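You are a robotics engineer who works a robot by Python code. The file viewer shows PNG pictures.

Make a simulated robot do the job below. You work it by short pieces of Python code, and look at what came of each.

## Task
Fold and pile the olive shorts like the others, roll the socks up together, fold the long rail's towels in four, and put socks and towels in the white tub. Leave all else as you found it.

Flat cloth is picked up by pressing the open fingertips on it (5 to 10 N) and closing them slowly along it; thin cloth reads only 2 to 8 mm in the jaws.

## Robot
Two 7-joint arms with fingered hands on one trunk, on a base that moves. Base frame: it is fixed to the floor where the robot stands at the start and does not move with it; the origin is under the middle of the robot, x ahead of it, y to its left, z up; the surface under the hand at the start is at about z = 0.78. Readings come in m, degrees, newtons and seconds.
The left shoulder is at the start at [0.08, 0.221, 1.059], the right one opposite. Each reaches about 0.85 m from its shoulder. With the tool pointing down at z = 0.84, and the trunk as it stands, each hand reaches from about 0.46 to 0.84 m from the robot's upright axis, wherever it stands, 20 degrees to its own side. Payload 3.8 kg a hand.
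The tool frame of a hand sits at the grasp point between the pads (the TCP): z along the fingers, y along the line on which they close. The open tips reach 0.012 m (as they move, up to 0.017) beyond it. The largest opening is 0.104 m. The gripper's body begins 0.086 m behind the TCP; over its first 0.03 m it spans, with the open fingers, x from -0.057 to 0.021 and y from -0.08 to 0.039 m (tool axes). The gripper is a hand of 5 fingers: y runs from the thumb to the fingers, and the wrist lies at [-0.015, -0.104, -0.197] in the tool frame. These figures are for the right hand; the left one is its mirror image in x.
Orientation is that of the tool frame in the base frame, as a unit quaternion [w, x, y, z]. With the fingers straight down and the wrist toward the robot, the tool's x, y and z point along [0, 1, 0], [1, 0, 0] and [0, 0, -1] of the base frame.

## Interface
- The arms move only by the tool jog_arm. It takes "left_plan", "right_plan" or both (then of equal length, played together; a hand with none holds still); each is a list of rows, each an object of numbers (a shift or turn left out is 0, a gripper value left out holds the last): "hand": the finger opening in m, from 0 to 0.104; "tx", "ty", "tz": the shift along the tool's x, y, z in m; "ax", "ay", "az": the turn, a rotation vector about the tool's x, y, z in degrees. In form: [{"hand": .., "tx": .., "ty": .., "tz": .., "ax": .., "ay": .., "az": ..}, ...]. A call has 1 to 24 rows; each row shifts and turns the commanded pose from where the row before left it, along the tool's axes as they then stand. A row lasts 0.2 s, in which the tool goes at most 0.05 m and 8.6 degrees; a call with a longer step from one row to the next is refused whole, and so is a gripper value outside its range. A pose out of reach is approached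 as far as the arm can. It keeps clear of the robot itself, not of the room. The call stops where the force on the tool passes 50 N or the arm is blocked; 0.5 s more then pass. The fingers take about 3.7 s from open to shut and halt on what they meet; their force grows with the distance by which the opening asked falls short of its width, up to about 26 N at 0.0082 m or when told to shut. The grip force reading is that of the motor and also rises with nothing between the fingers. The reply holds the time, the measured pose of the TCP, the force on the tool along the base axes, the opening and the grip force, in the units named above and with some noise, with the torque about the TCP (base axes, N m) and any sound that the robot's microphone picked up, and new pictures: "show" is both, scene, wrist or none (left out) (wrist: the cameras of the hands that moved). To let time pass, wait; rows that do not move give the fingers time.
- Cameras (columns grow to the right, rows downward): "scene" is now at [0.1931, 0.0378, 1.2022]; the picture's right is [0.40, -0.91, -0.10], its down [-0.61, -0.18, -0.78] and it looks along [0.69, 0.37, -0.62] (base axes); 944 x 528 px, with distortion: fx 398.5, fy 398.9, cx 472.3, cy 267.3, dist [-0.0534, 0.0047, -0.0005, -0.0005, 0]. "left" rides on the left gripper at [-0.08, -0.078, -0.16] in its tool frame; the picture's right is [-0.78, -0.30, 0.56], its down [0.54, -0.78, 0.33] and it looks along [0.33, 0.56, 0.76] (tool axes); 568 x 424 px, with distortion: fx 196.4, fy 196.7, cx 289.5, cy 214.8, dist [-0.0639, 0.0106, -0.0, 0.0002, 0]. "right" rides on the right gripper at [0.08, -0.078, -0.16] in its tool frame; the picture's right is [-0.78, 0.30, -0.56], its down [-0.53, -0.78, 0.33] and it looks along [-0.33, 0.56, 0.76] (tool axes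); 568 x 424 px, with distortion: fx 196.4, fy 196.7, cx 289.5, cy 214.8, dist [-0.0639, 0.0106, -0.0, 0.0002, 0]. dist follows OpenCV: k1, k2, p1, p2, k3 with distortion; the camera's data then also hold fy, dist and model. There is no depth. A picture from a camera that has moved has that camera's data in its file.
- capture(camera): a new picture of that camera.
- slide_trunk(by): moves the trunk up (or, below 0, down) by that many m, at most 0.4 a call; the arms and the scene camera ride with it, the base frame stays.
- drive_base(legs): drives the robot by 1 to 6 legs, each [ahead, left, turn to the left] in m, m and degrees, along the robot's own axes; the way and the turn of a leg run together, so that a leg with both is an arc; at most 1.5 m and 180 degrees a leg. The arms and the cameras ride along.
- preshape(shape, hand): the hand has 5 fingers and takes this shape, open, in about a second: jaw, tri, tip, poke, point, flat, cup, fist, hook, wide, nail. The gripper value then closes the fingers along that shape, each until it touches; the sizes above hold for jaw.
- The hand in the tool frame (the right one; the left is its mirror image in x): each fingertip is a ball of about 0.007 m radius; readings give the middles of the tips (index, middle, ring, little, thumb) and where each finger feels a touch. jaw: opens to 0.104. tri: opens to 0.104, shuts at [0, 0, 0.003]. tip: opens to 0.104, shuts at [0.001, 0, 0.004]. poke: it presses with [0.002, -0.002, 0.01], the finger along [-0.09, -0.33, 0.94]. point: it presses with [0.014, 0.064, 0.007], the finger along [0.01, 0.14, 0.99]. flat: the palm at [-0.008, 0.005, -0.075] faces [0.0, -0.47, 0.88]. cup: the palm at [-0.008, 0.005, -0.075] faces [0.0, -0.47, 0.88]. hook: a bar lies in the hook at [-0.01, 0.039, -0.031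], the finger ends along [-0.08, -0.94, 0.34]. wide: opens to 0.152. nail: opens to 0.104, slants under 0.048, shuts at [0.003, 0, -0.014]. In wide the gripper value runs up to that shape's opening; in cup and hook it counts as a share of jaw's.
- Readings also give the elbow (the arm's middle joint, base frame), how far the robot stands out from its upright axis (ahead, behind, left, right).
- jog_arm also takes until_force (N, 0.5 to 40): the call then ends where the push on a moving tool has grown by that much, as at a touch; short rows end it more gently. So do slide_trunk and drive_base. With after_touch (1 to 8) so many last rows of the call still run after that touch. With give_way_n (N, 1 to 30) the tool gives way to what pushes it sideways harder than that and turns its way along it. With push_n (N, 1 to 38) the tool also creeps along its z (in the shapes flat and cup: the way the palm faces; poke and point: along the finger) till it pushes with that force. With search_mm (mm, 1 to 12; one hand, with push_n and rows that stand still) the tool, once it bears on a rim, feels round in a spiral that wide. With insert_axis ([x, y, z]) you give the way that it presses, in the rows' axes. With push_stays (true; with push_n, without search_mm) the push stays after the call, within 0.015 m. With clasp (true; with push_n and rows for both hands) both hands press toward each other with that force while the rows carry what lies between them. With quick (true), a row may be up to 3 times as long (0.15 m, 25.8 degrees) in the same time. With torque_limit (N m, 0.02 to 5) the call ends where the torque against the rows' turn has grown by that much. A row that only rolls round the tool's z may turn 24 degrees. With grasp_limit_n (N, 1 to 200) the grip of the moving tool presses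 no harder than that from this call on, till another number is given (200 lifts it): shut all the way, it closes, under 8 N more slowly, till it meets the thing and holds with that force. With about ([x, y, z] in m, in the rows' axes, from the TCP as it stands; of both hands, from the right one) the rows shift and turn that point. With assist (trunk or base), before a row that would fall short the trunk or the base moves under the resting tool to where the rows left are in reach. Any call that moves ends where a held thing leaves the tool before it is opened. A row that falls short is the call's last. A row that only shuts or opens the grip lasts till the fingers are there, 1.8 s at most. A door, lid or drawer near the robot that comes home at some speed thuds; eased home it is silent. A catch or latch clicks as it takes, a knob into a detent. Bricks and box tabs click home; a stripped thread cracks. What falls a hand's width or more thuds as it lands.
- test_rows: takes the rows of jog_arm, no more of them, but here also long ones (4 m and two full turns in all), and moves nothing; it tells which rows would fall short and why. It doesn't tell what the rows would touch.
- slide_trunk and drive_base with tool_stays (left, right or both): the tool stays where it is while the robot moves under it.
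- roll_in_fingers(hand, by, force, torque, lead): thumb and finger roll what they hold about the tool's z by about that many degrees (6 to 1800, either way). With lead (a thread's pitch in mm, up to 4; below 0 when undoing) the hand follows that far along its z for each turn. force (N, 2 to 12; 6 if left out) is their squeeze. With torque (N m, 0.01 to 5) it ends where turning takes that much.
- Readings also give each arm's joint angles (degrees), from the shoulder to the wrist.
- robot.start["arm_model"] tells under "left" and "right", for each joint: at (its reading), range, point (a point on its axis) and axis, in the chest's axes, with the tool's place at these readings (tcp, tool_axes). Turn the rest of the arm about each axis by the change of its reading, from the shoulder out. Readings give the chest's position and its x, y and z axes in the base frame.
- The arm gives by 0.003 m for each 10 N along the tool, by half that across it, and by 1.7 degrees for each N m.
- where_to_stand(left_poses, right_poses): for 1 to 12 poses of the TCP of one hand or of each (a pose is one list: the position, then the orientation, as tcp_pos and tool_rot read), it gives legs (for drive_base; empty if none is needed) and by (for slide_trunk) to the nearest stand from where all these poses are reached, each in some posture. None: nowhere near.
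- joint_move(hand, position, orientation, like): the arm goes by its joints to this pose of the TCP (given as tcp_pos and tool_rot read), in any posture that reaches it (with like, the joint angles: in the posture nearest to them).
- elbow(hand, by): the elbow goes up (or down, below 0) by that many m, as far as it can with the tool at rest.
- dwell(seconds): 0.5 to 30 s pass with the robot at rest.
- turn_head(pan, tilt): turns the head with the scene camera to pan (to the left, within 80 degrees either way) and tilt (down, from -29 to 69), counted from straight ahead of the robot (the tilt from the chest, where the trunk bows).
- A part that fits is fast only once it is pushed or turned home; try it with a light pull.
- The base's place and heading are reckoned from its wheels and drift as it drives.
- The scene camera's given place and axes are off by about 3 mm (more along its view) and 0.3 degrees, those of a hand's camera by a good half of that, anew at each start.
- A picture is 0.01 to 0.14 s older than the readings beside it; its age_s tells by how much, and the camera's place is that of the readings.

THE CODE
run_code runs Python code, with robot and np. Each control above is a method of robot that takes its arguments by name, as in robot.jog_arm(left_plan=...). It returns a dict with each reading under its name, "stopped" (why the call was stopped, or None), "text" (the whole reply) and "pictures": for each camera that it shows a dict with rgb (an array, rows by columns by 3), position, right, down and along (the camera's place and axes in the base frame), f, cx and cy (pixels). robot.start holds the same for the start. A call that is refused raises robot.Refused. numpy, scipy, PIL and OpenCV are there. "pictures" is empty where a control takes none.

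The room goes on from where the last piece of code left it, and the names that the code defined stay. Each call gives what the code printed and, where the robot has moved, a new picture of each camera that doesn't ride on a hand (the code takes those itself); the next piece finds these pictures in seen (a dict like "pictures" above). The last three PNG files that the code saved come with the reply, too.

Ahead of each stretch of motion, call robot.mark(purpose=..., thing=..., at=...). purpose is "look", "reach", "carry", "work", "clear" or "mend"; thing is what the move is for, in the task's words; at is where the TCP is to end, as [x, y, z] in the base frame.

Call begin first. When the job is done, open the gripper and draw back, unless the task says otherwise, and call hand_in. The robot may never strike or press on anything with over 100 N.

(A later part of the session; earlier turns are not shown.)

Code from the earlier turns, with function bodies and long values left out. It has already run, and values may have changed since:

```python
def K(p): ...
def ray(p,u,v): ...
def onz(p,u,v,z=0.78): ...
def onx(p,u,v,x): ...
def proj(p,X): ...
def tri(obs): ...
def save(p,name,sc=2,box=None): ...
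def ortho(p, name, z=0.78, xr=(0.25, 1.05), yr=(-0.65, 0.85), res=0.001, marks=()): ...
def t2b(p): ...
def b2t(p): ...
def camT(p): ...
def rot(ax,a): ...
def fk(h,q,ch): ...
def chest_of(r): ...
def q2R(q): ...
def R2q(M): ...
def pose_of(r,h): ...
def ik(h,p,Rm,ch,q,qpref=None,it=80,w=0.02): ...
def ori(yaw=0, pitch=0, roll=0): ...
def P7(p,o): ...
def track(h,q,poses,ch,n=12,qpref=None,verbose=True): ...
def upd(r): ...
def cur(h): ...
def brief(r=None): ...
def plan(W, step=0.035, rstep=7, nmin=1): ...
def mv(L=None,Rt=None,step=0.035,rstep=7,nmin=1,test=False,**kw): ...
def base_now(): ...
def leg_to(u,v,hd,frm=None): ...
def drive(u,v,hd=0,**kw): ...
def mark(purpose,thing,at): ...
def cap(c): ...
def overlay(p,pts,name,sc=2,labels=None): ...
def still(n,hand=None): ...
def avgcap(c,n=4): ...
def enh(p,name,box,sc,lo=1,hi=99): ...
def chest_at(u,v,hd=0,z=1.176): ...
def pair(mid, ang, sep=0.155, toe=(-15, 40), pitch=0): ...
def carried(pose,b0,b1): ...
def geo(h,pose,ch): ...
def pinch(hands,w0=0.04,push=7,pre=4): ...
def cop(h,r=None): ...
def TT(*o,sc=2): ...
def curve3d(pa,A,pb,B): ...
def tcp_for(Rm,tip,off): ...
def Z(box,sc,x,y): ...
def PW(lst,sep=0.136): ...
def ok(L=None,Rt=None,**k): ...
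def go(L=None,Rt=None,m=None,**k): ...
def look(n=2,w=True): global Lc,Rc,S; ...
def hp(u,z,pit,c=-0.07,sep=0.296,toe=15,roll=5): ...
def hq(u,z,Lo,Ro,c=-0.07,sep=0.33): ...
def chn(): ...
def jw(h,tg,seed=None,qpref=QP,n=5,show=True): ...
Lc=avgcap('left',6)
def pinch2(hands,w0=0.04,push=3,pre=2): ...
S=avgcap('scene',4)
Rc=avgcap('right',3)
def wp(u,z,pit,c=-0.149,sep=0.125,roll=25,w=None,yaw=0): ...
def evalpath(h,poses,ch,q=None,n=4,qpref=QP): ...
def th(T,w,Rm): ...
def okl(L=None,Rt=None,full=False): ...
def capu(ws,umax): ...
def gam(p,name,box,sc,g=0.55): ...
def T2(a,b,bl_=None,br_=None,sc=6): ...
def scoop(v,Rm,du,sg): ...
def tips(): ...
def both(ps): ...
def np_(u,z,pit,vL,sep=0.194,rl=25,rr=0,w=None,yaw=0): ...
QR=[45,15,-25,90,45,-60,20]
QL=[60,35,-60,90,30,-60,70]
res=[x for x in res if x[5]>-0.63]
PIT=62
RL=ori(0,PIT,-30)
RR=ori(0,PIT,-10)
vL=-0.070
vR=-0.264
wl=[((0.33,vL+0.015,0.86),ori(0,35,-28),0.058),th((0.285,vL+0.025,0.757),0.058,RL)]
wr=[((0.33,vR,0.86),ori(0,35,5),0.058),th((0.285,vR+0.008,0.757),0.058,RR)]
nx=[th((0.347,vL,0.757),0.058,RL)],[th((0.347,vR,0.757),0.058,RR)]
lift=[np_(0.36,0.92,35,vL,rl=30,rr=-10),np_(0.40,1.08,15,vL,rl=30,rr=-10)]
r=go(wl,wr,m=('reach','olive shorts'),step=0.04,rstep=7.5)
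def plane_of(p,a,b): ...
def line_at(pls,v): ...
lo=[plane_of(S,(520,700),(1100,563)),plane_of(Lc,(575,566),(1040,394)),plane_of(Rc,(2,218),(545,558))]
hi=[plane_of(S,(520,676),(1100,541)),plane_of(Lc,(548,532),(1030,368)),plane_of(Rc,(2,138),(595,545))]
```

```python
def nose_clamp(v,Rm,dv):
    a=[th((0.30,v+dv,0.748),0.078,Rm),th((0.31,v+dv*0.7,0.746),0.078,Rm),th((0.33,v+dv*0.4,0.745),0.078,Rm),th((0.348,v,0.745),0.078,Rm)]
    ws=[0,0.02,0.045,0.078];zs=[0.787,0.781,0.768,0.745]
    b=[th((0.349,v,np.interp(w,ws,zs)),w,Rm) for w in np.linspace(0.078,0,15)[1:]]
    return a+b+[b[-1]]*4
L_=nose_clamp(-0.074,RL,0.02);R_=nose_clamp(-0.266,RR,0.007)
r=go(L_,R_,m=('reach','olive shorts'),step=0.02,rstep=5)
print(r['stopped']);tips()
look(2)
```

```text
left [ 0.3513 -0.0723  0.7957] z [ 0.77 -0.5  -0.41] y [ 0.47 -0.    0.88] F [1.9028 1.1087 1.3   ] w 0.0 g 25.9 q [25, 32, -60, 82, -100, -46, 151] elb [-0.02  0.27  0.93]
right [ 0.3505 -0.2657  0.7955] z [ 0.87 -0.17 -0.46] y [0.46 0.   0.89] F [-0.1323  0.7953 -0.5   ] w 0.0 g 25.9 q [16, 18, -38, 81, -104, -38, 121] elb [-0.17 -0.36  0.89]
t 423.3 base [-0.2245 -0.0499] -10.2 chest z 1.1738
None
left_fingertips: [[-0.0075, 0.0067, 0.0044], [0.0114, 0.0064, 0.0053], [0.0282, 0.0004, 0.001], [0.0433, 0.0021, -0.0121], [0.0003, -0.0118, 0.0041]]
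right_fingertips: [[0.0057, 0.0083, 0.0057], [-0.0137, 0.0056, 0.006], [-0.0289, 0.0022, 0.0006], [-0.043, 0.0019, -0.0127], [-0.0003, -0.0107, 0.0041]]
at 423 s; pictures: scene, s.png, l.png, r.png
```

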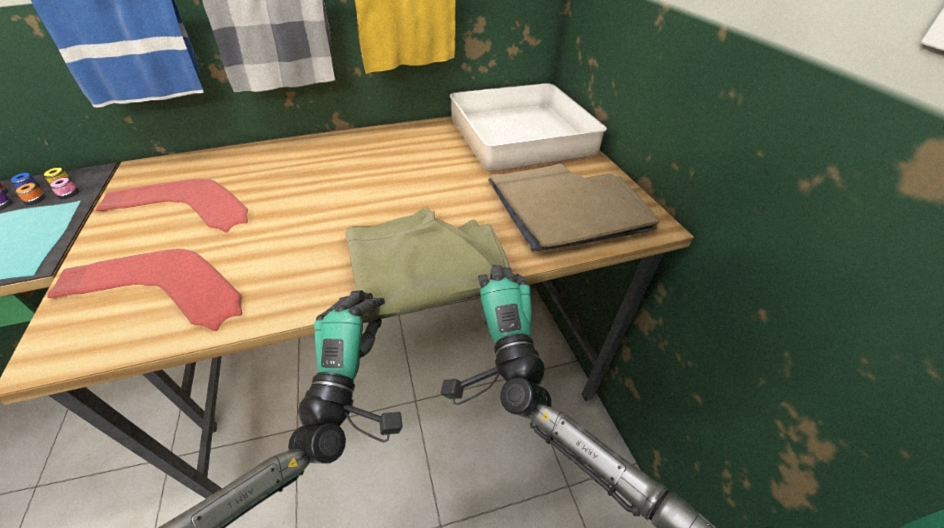

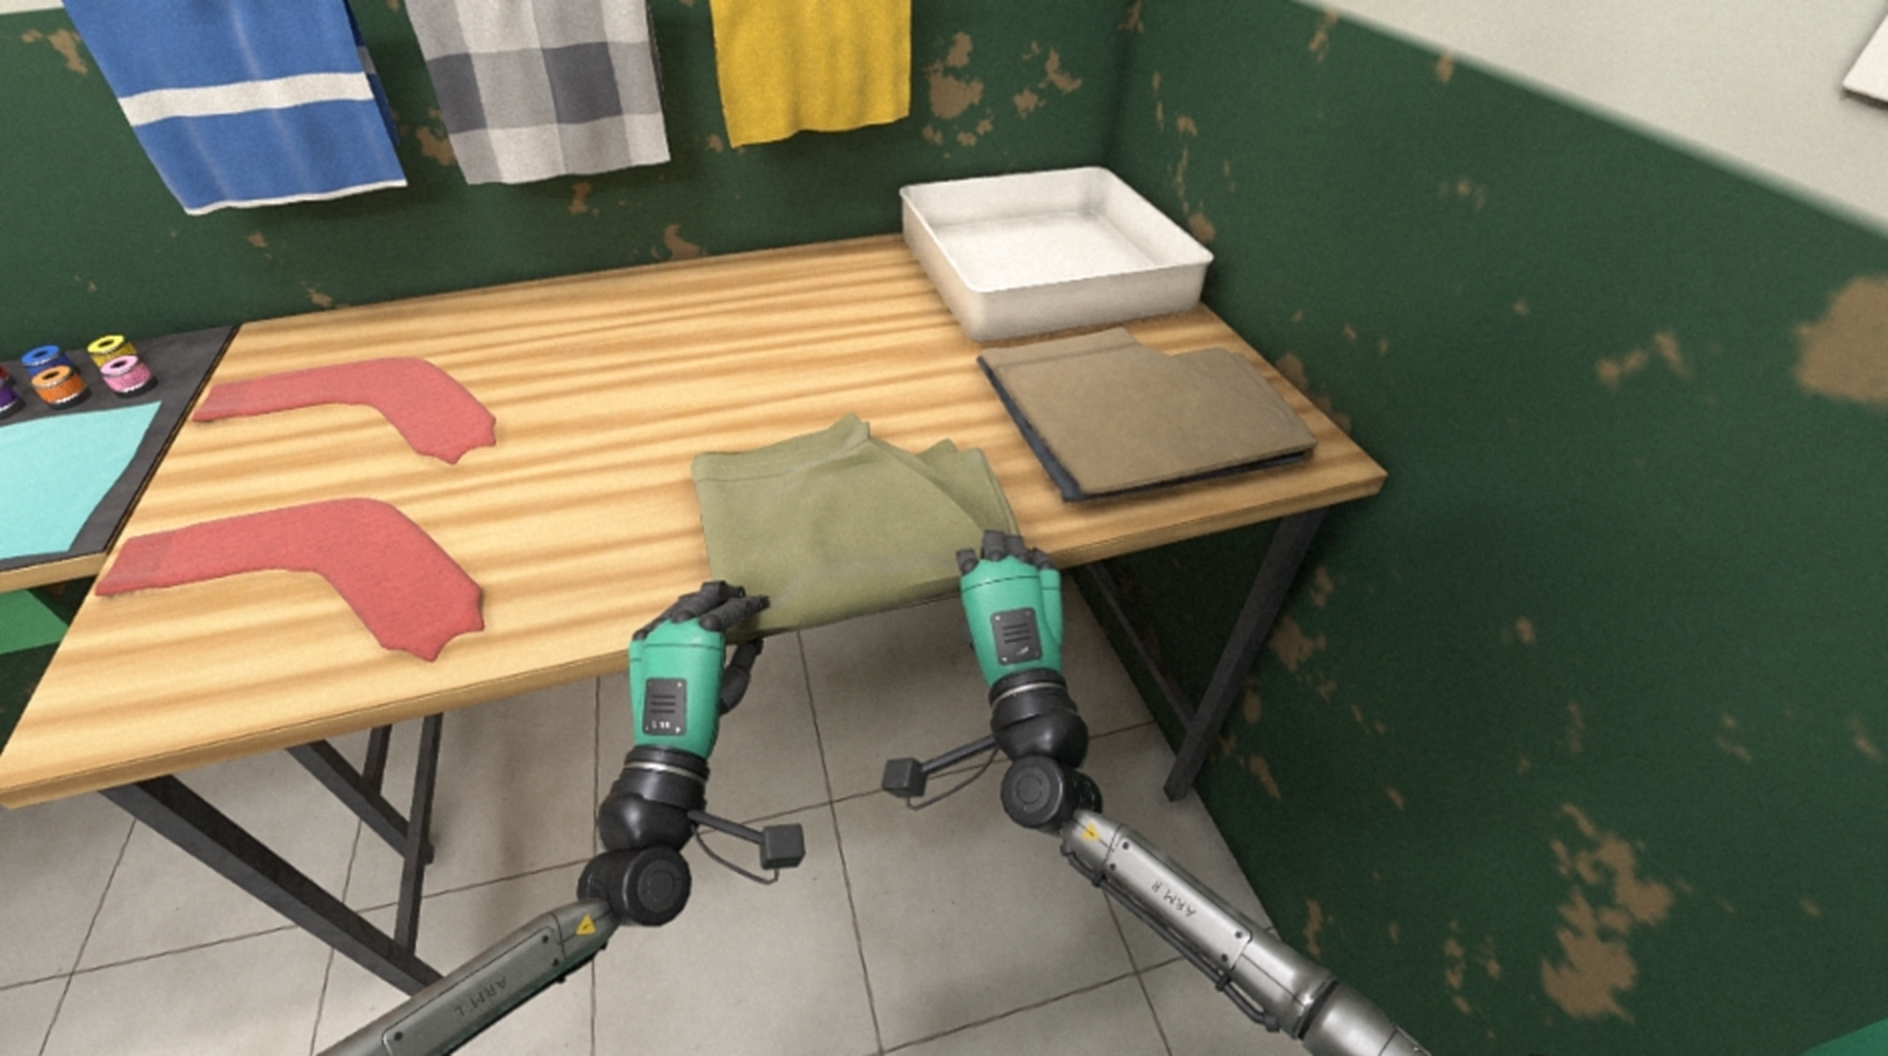

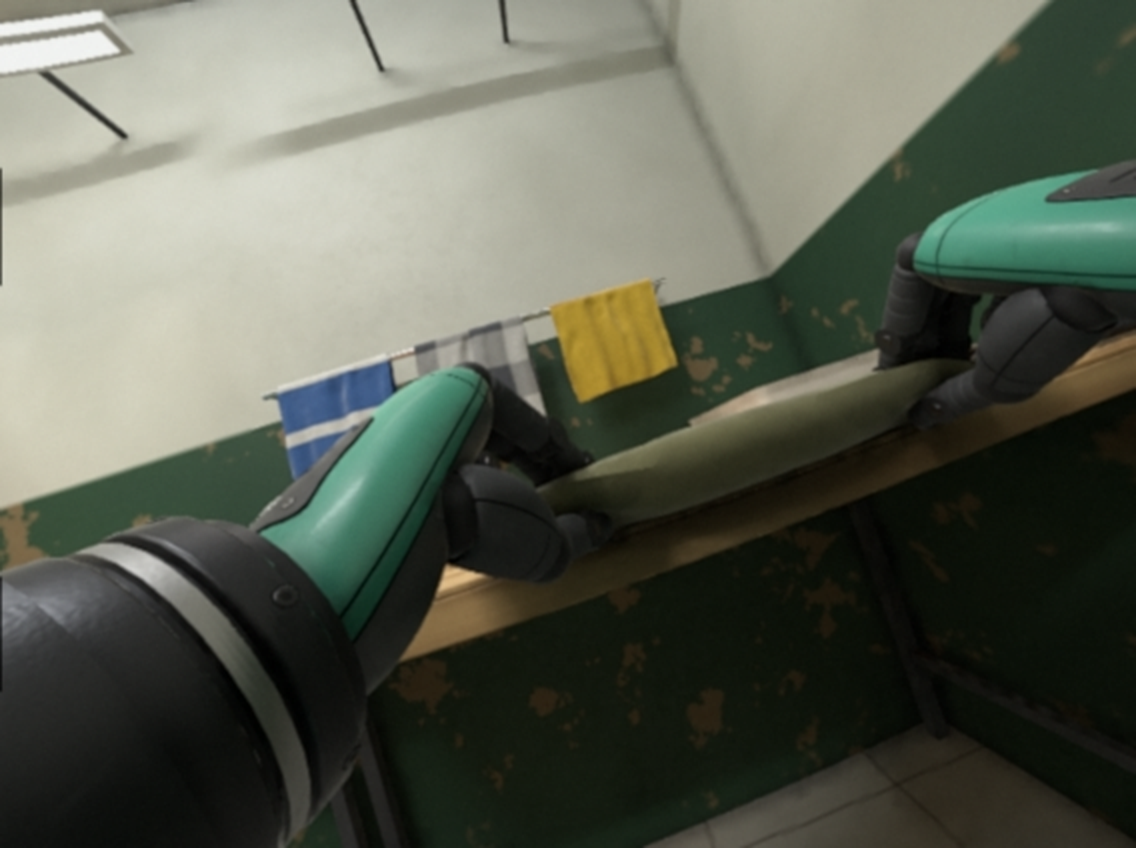

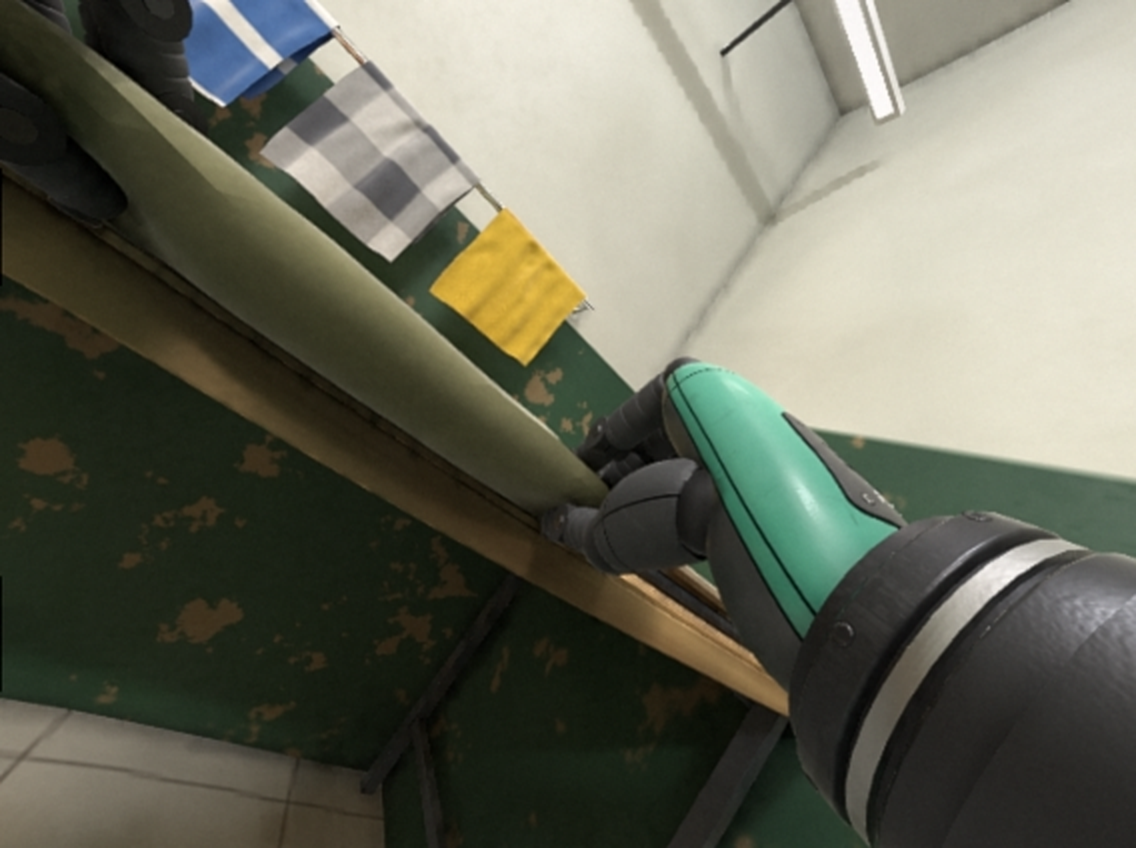

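```python
def nq(u,z,pit,vL,**k): return np_(u,z,pit,vL,sep=0.194,rl=30,rr=-10,**k)
P=[nq(0.36,0.85,52,-0.072),nq(0.385,0.93,36,-0.072),nq(0.41,1.01,20,-0.072),nq(0.42,1.06,12,-0.072),nq(0.42,1.10,8,-0.072)]
r=go(*both(P),m=('carry','olive shorts',(0.425,-0.415,0.82)),step=0.02,rstep=5)
tips();look(2)
```

```text
left [ 0.4185 -0.0731  1.0997] z [ 0.12 -0.5  -0.86] y [ 0.99 -0.    0.14] F [ 0.9726 -0.2531 -1.3   ] w 0.0 g 26.0 q [78, 38, -52, 97, 52, -69, 67] elb [0.12 0.28 1.11]
right [ 0.42   -0.266   1.1002] z [ 0.14 -0.17 -0.98] y [ 0.99 -0.    0.14] F [-0.3058  0.3264 -1.6   ] w 0.0 g 25.8 q [76, 12, -36, 78, 22, -91, 18] elb [ 0.05 -0.37  1.09]
t 428.0 base [-0.2245 -0.0499] -10.2 chest z 1.1746
left_fingertips: [[-0.0073, 0.0064, 0.005], [0.0112, 0.0059, 0.0034], [0.027, -0.0017, -0.0012], [0.0433, 0.0021, -0.0121], [0.0003, -0.0118, 0.0041]]
right_fingertips: [[0.0056, 0.0071, 0.005], [-0.0081, 0.0056, 0.0055], [-0.0287, -0.0001, 0.0001], [-0.043, 0.0019, -0.0127], [0.0021, -0.0108, 0.0043]]
at 429 s; pictures: scene, s.png, l.png, r.png
```

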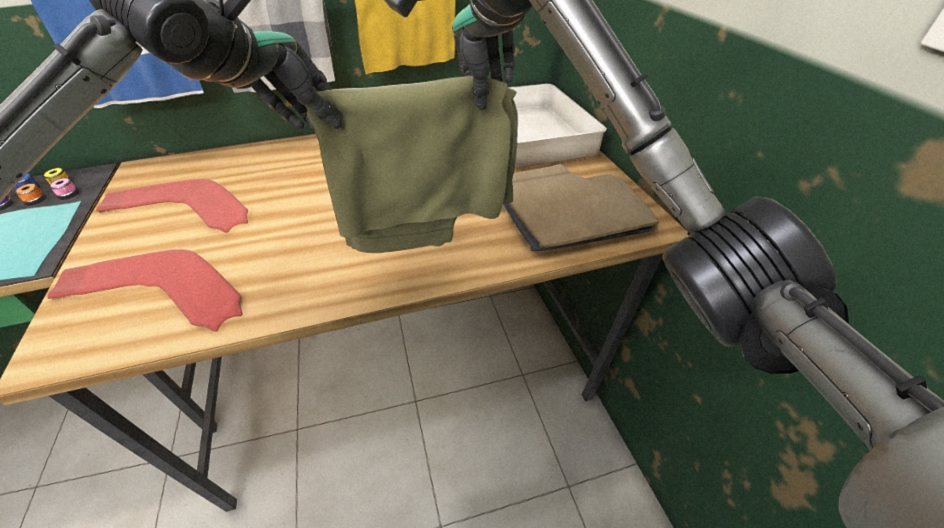

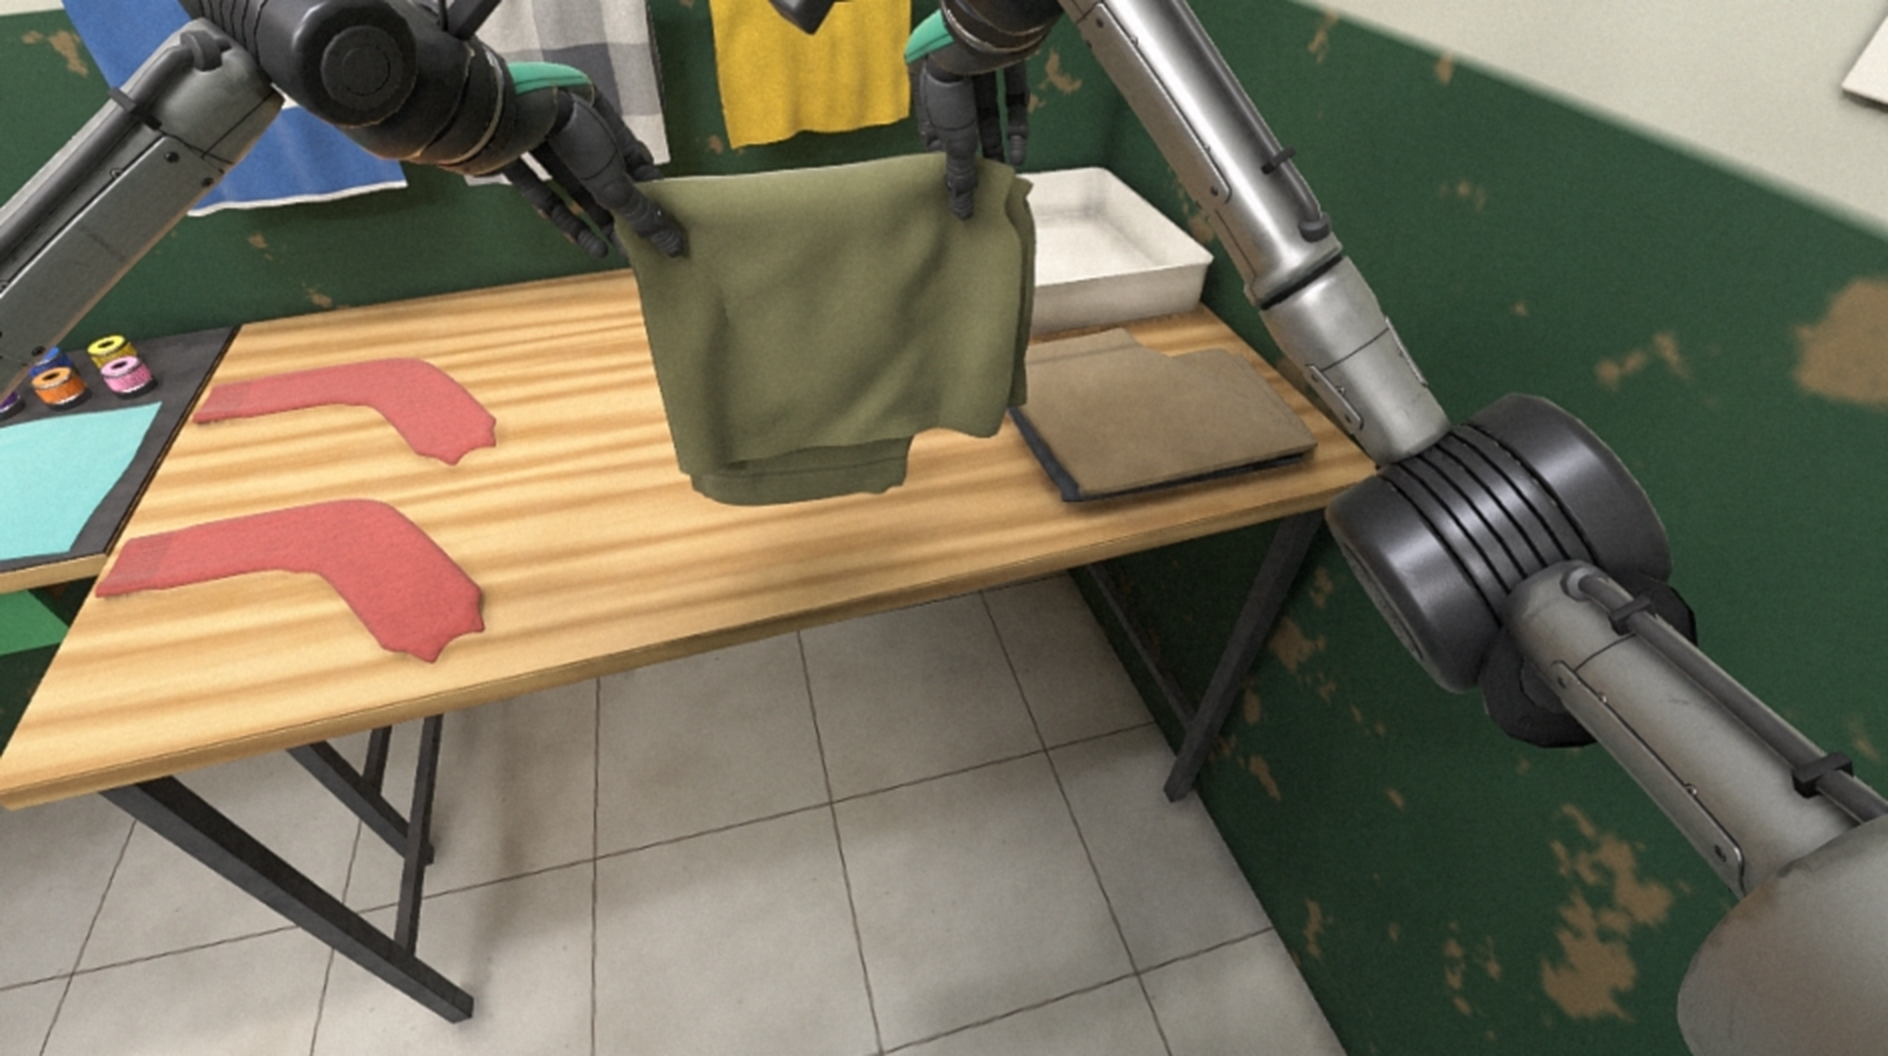

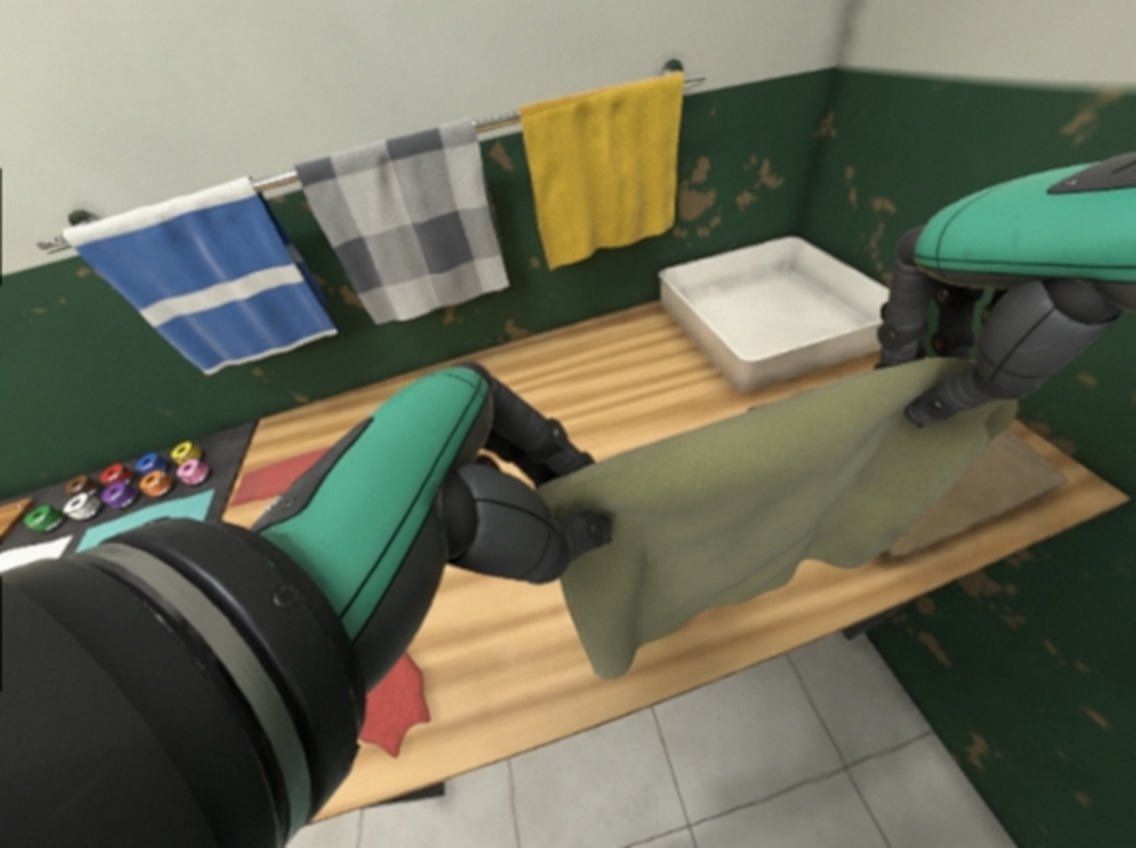

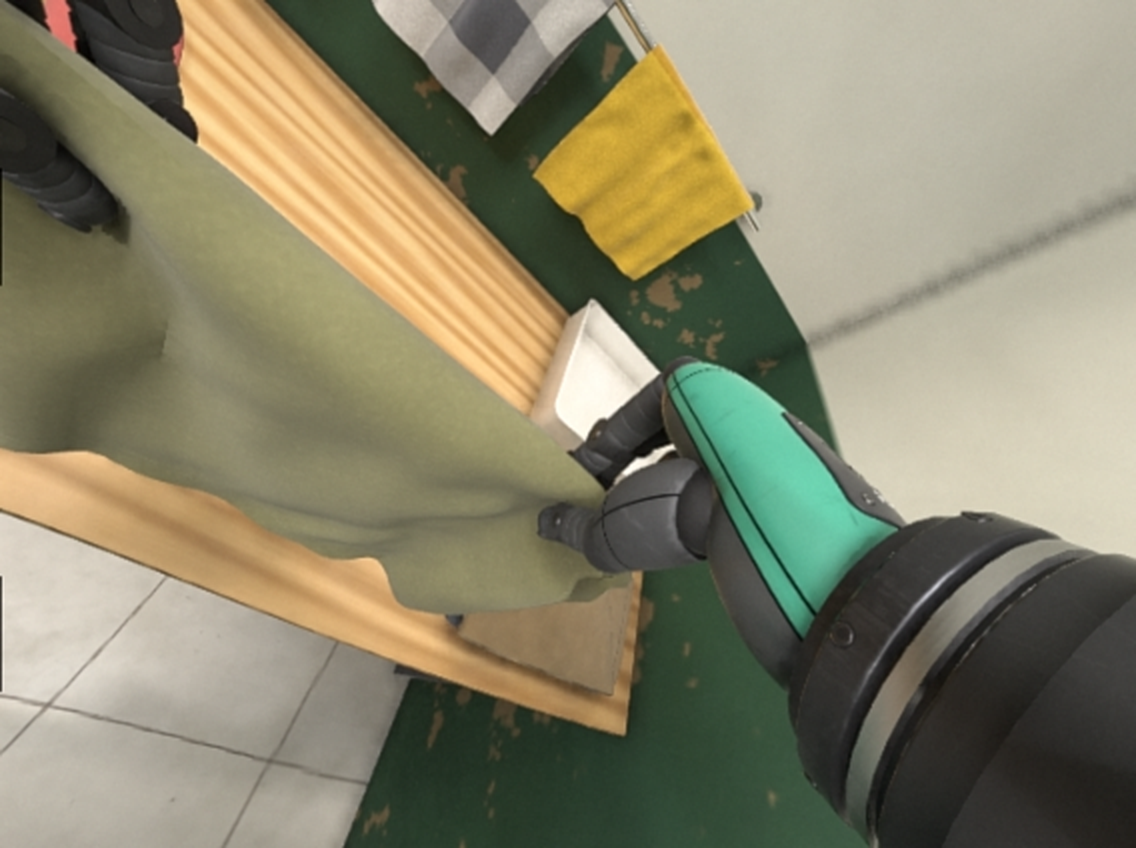

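```python
mark('carry','olive shorts',(0.425,-0.415,0.82))
r=drive(0.04,-0.14,-22);print(r['stopped']);brief()
look(2)
def lay(vL):
    return [nq(0.675,1.075,5,vL),nq(0.662,1.042,7,vL),nq(0.632,1.005,10,vL),nq(0.595,0.965,14,vL),nq(0.545,0.922,19,vL),nq(0.485,0.873,25,vL),nq(0.428,0.828,31,vL)]
print(okl(*both(lay(-0.418)+[nq(0.40,0.88,30,-0.418)])))
ortho(S,'o.png',0.803,(0.3,0.8),(-0.8,-0.2),0.0006)
```

```text
None
left [ 0.6638 -0.3002  1.0984] z [ 0.01 -0.51 -0.86] y [ 0.97 -0.22  0.14] F [ 1.0561 -0.6039 -1.5   ] w 0.0 g 26.0 q [78, 38, -52, 96, 52, -70, 67] elb [0.44 0.11 1.11]
right [ 0.624  -0.4897  1.0985] z [ 0.09 -0.2  -0.98] y [ 0.97 -0.21  0.14] F [-0.1426  0.4792 -1.5   ] w 0.0 g 25.8 q [76, 12, -36, 78, 22, -91, 18] elb [ 0.24 -0.51  1.09]
t 431.8 base [ 0.0417 -0.136 ] -22.8 chest z 1.1746
every row is in reach
at 434 s; pictures: scene, l.png, r.png, o.png
```

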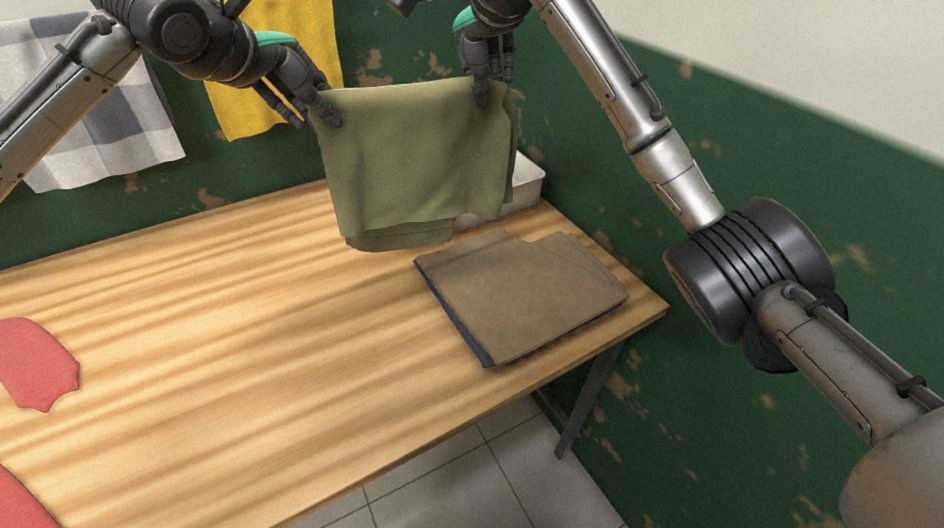

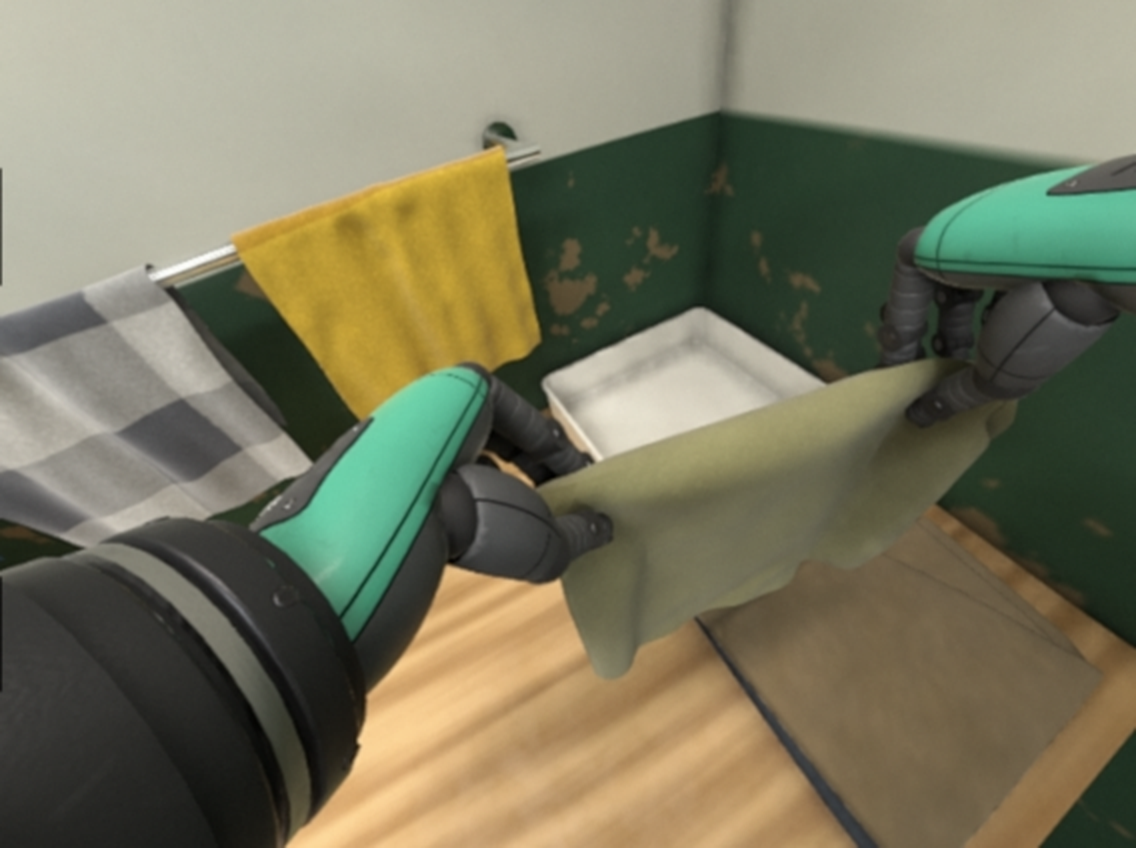

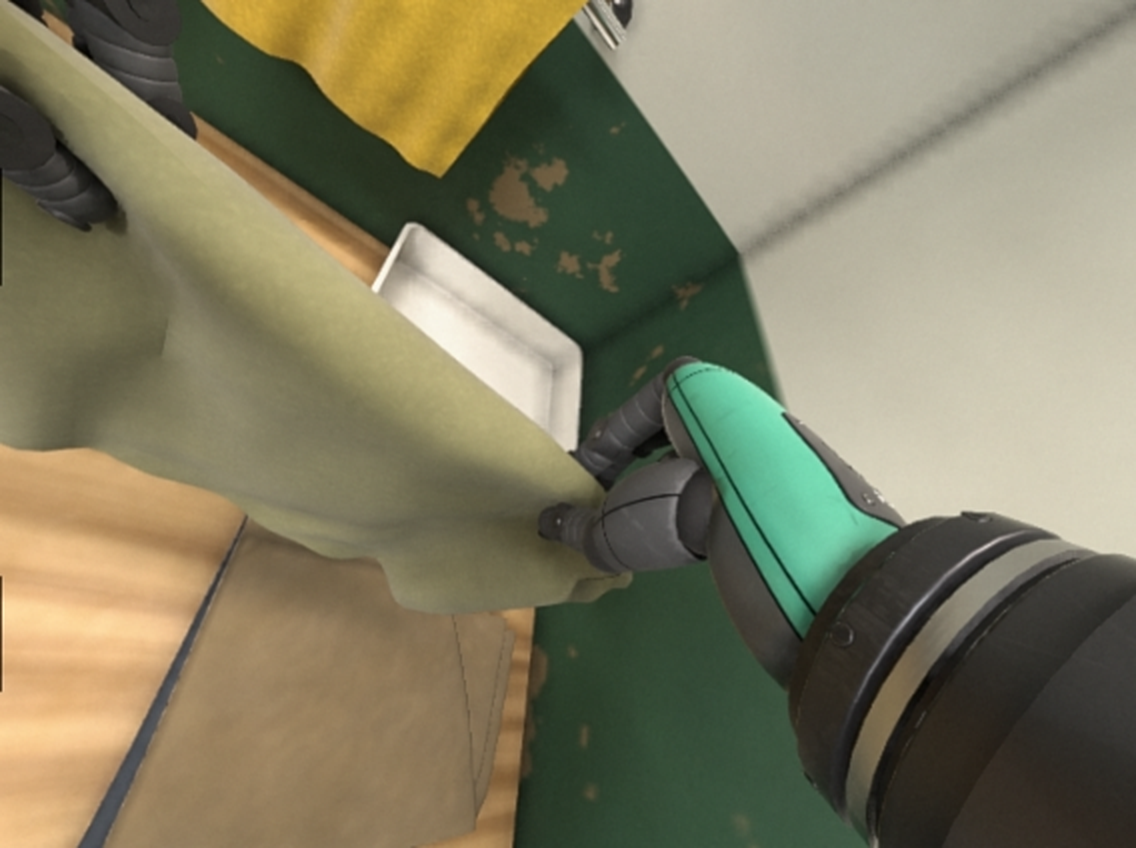

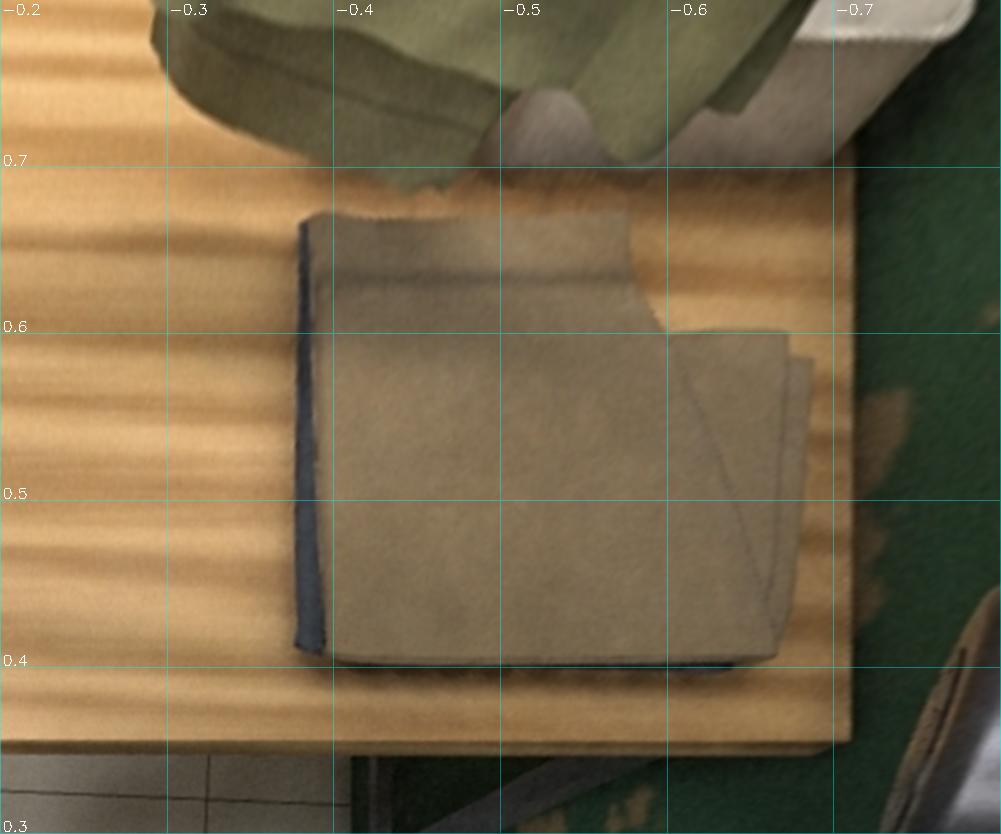

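```python
vL=-0.42
r=go(*both([nq(0.672,1.08,5,vL)]),m=('carry','olive shorts',(0.431,-0.42,0.828)),step=0.014,rstep=2.5)
look(2)
```

```text
left [ 0.6714 -0.421   1.0802] z [ 0.08 -0.5  -0.86] y [1.   0.   0.09] F [ 0.8788 -0.2185 -1.3   ] w 0.0 g 25.9 q [84, 14, -59, 74, 35, -74, 82] elb [ 0.45 -0.02  1.12]
right [ 0.6711 -0.6142  1.0802] z [ 0.09 -0.17 -0.98] y [1.   0.   0.09] F [-0.1426  0.4792 -1.6   ] w 0.0 g 26.0 q [90, 10, -30, 36, 36, -70, -17] elb [ 0.25 -0.5   1.16]
t 437.5 base [ 0.0414 -0.1359] -22.7 chest z 1.1747
at 438 s; pictures: scene, s.png, l.png, r.png
```

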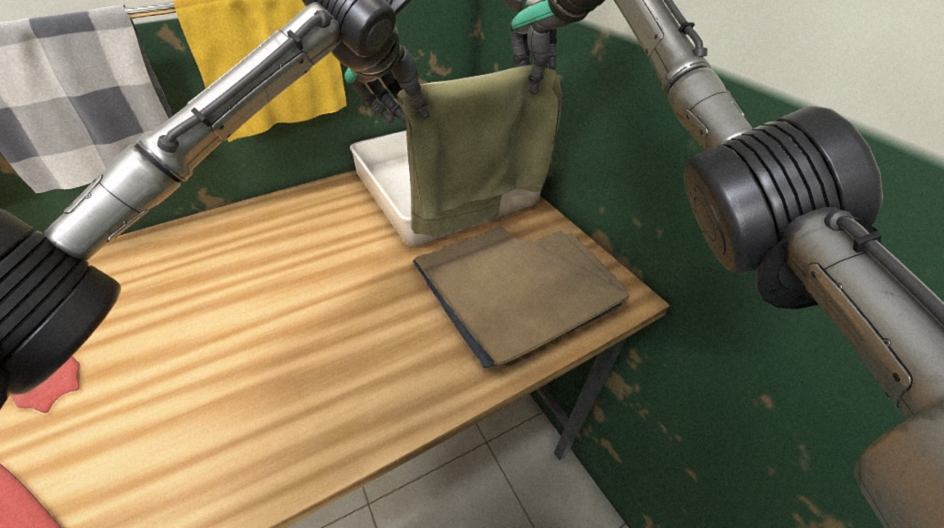

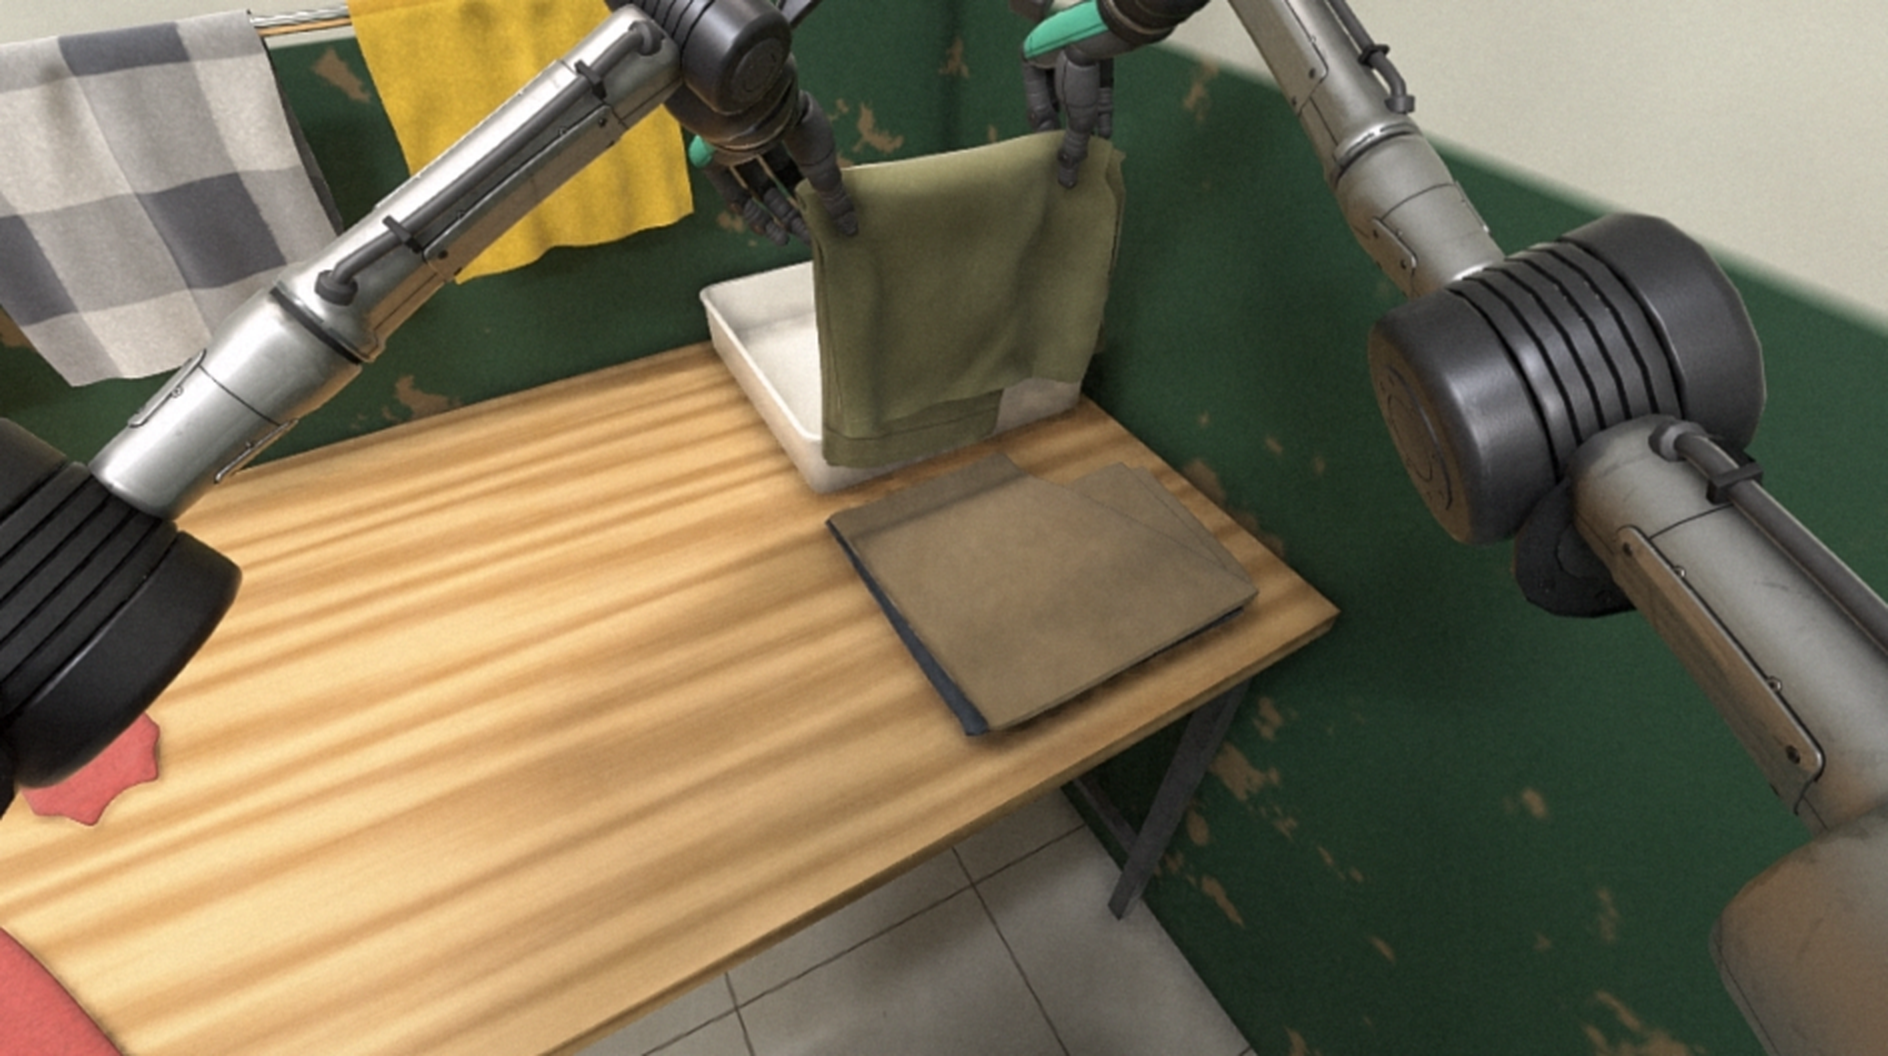

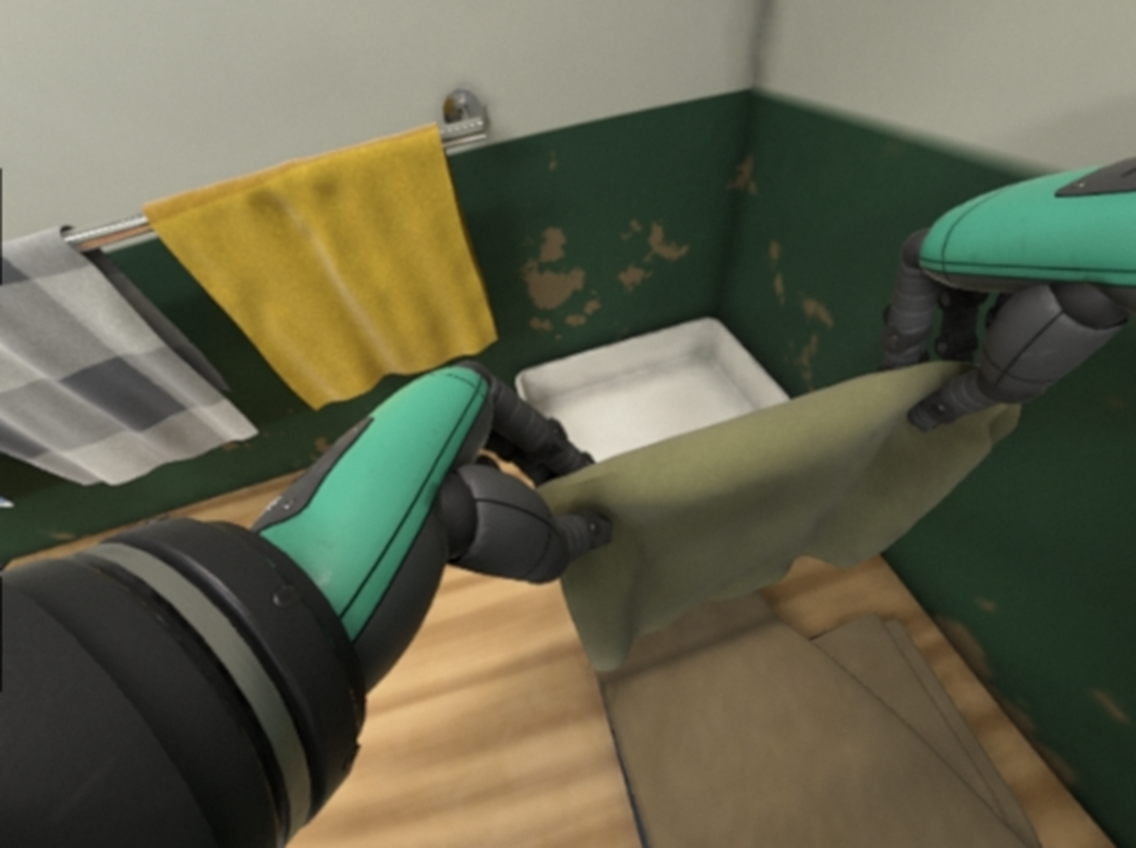

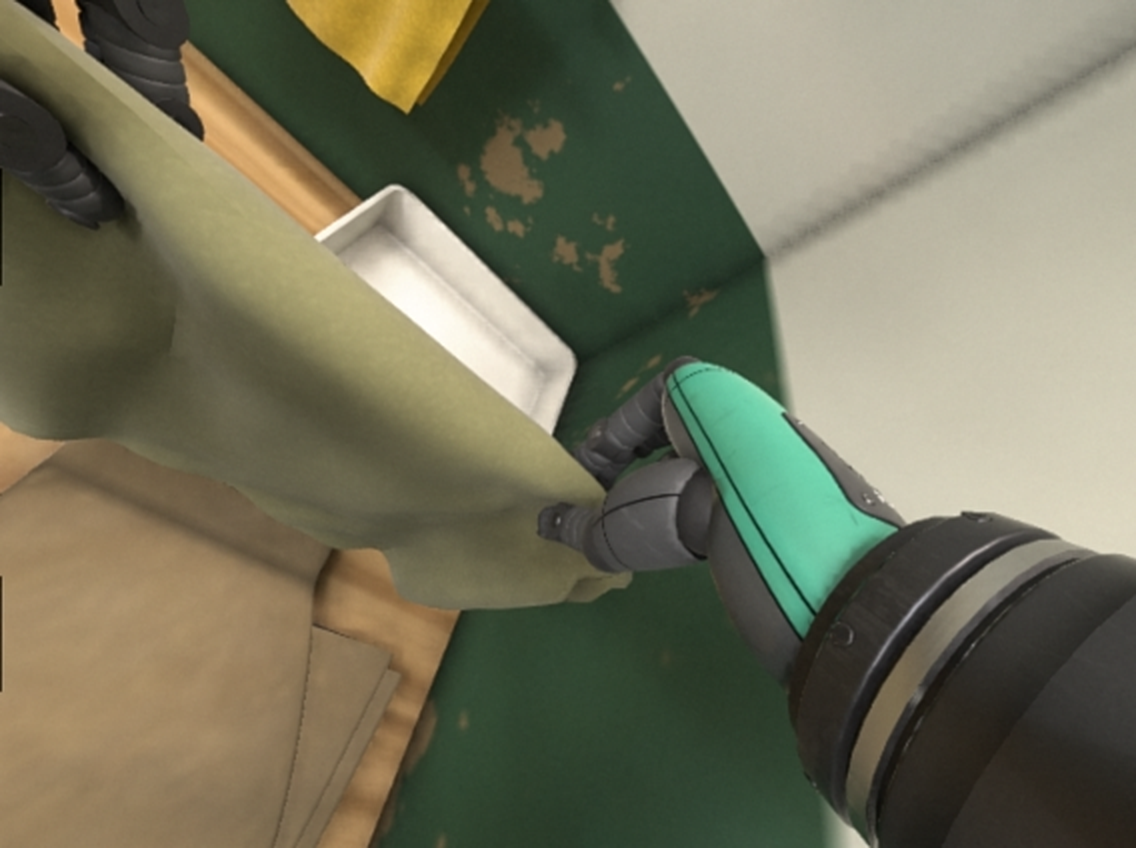

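```python
P=[nq(0.672,1.05,6,vL),nq(0.657,1.025,8,vL),nq(0.634,0.997,10,vL),nq(0.603,0.966,13,vL),nq(0.565,0.935,17,vL)]
r=go(*both(P),m=('carry','olive shorts',(0.431,-0.42,0.828)),step=0.014,rstep=3)
look(2)
```

```text
left [ 0.5643 -0.4194  0.9362] z [ 0.25 -0.51 -0.83] y [0.96 0.   0.28] F [ 0.8094 -0.406  -0.8   ] w 0.0 g 25.7 q [66, 20, -75, 99, 6, -75, 106] elb [0.42 0.02 1.03]
right [ 0.5649 -0.6144  0.936 ] z [ 0.29 -0.18 -0.94] y [ 0.96 -0.    0.29] F [-0.4484  0.8056 -0.8   ] w 0.0 g 26.3 q [44, 33, -22, 90, 36, -59, -3] elb [ 0.1  -0.56  0.98]
t 442.1 base [ 0.0414 -0.1359] -22.7 chest z 1.1741
at 442 s; pictures: scene, s.png, l.png, r.png
```

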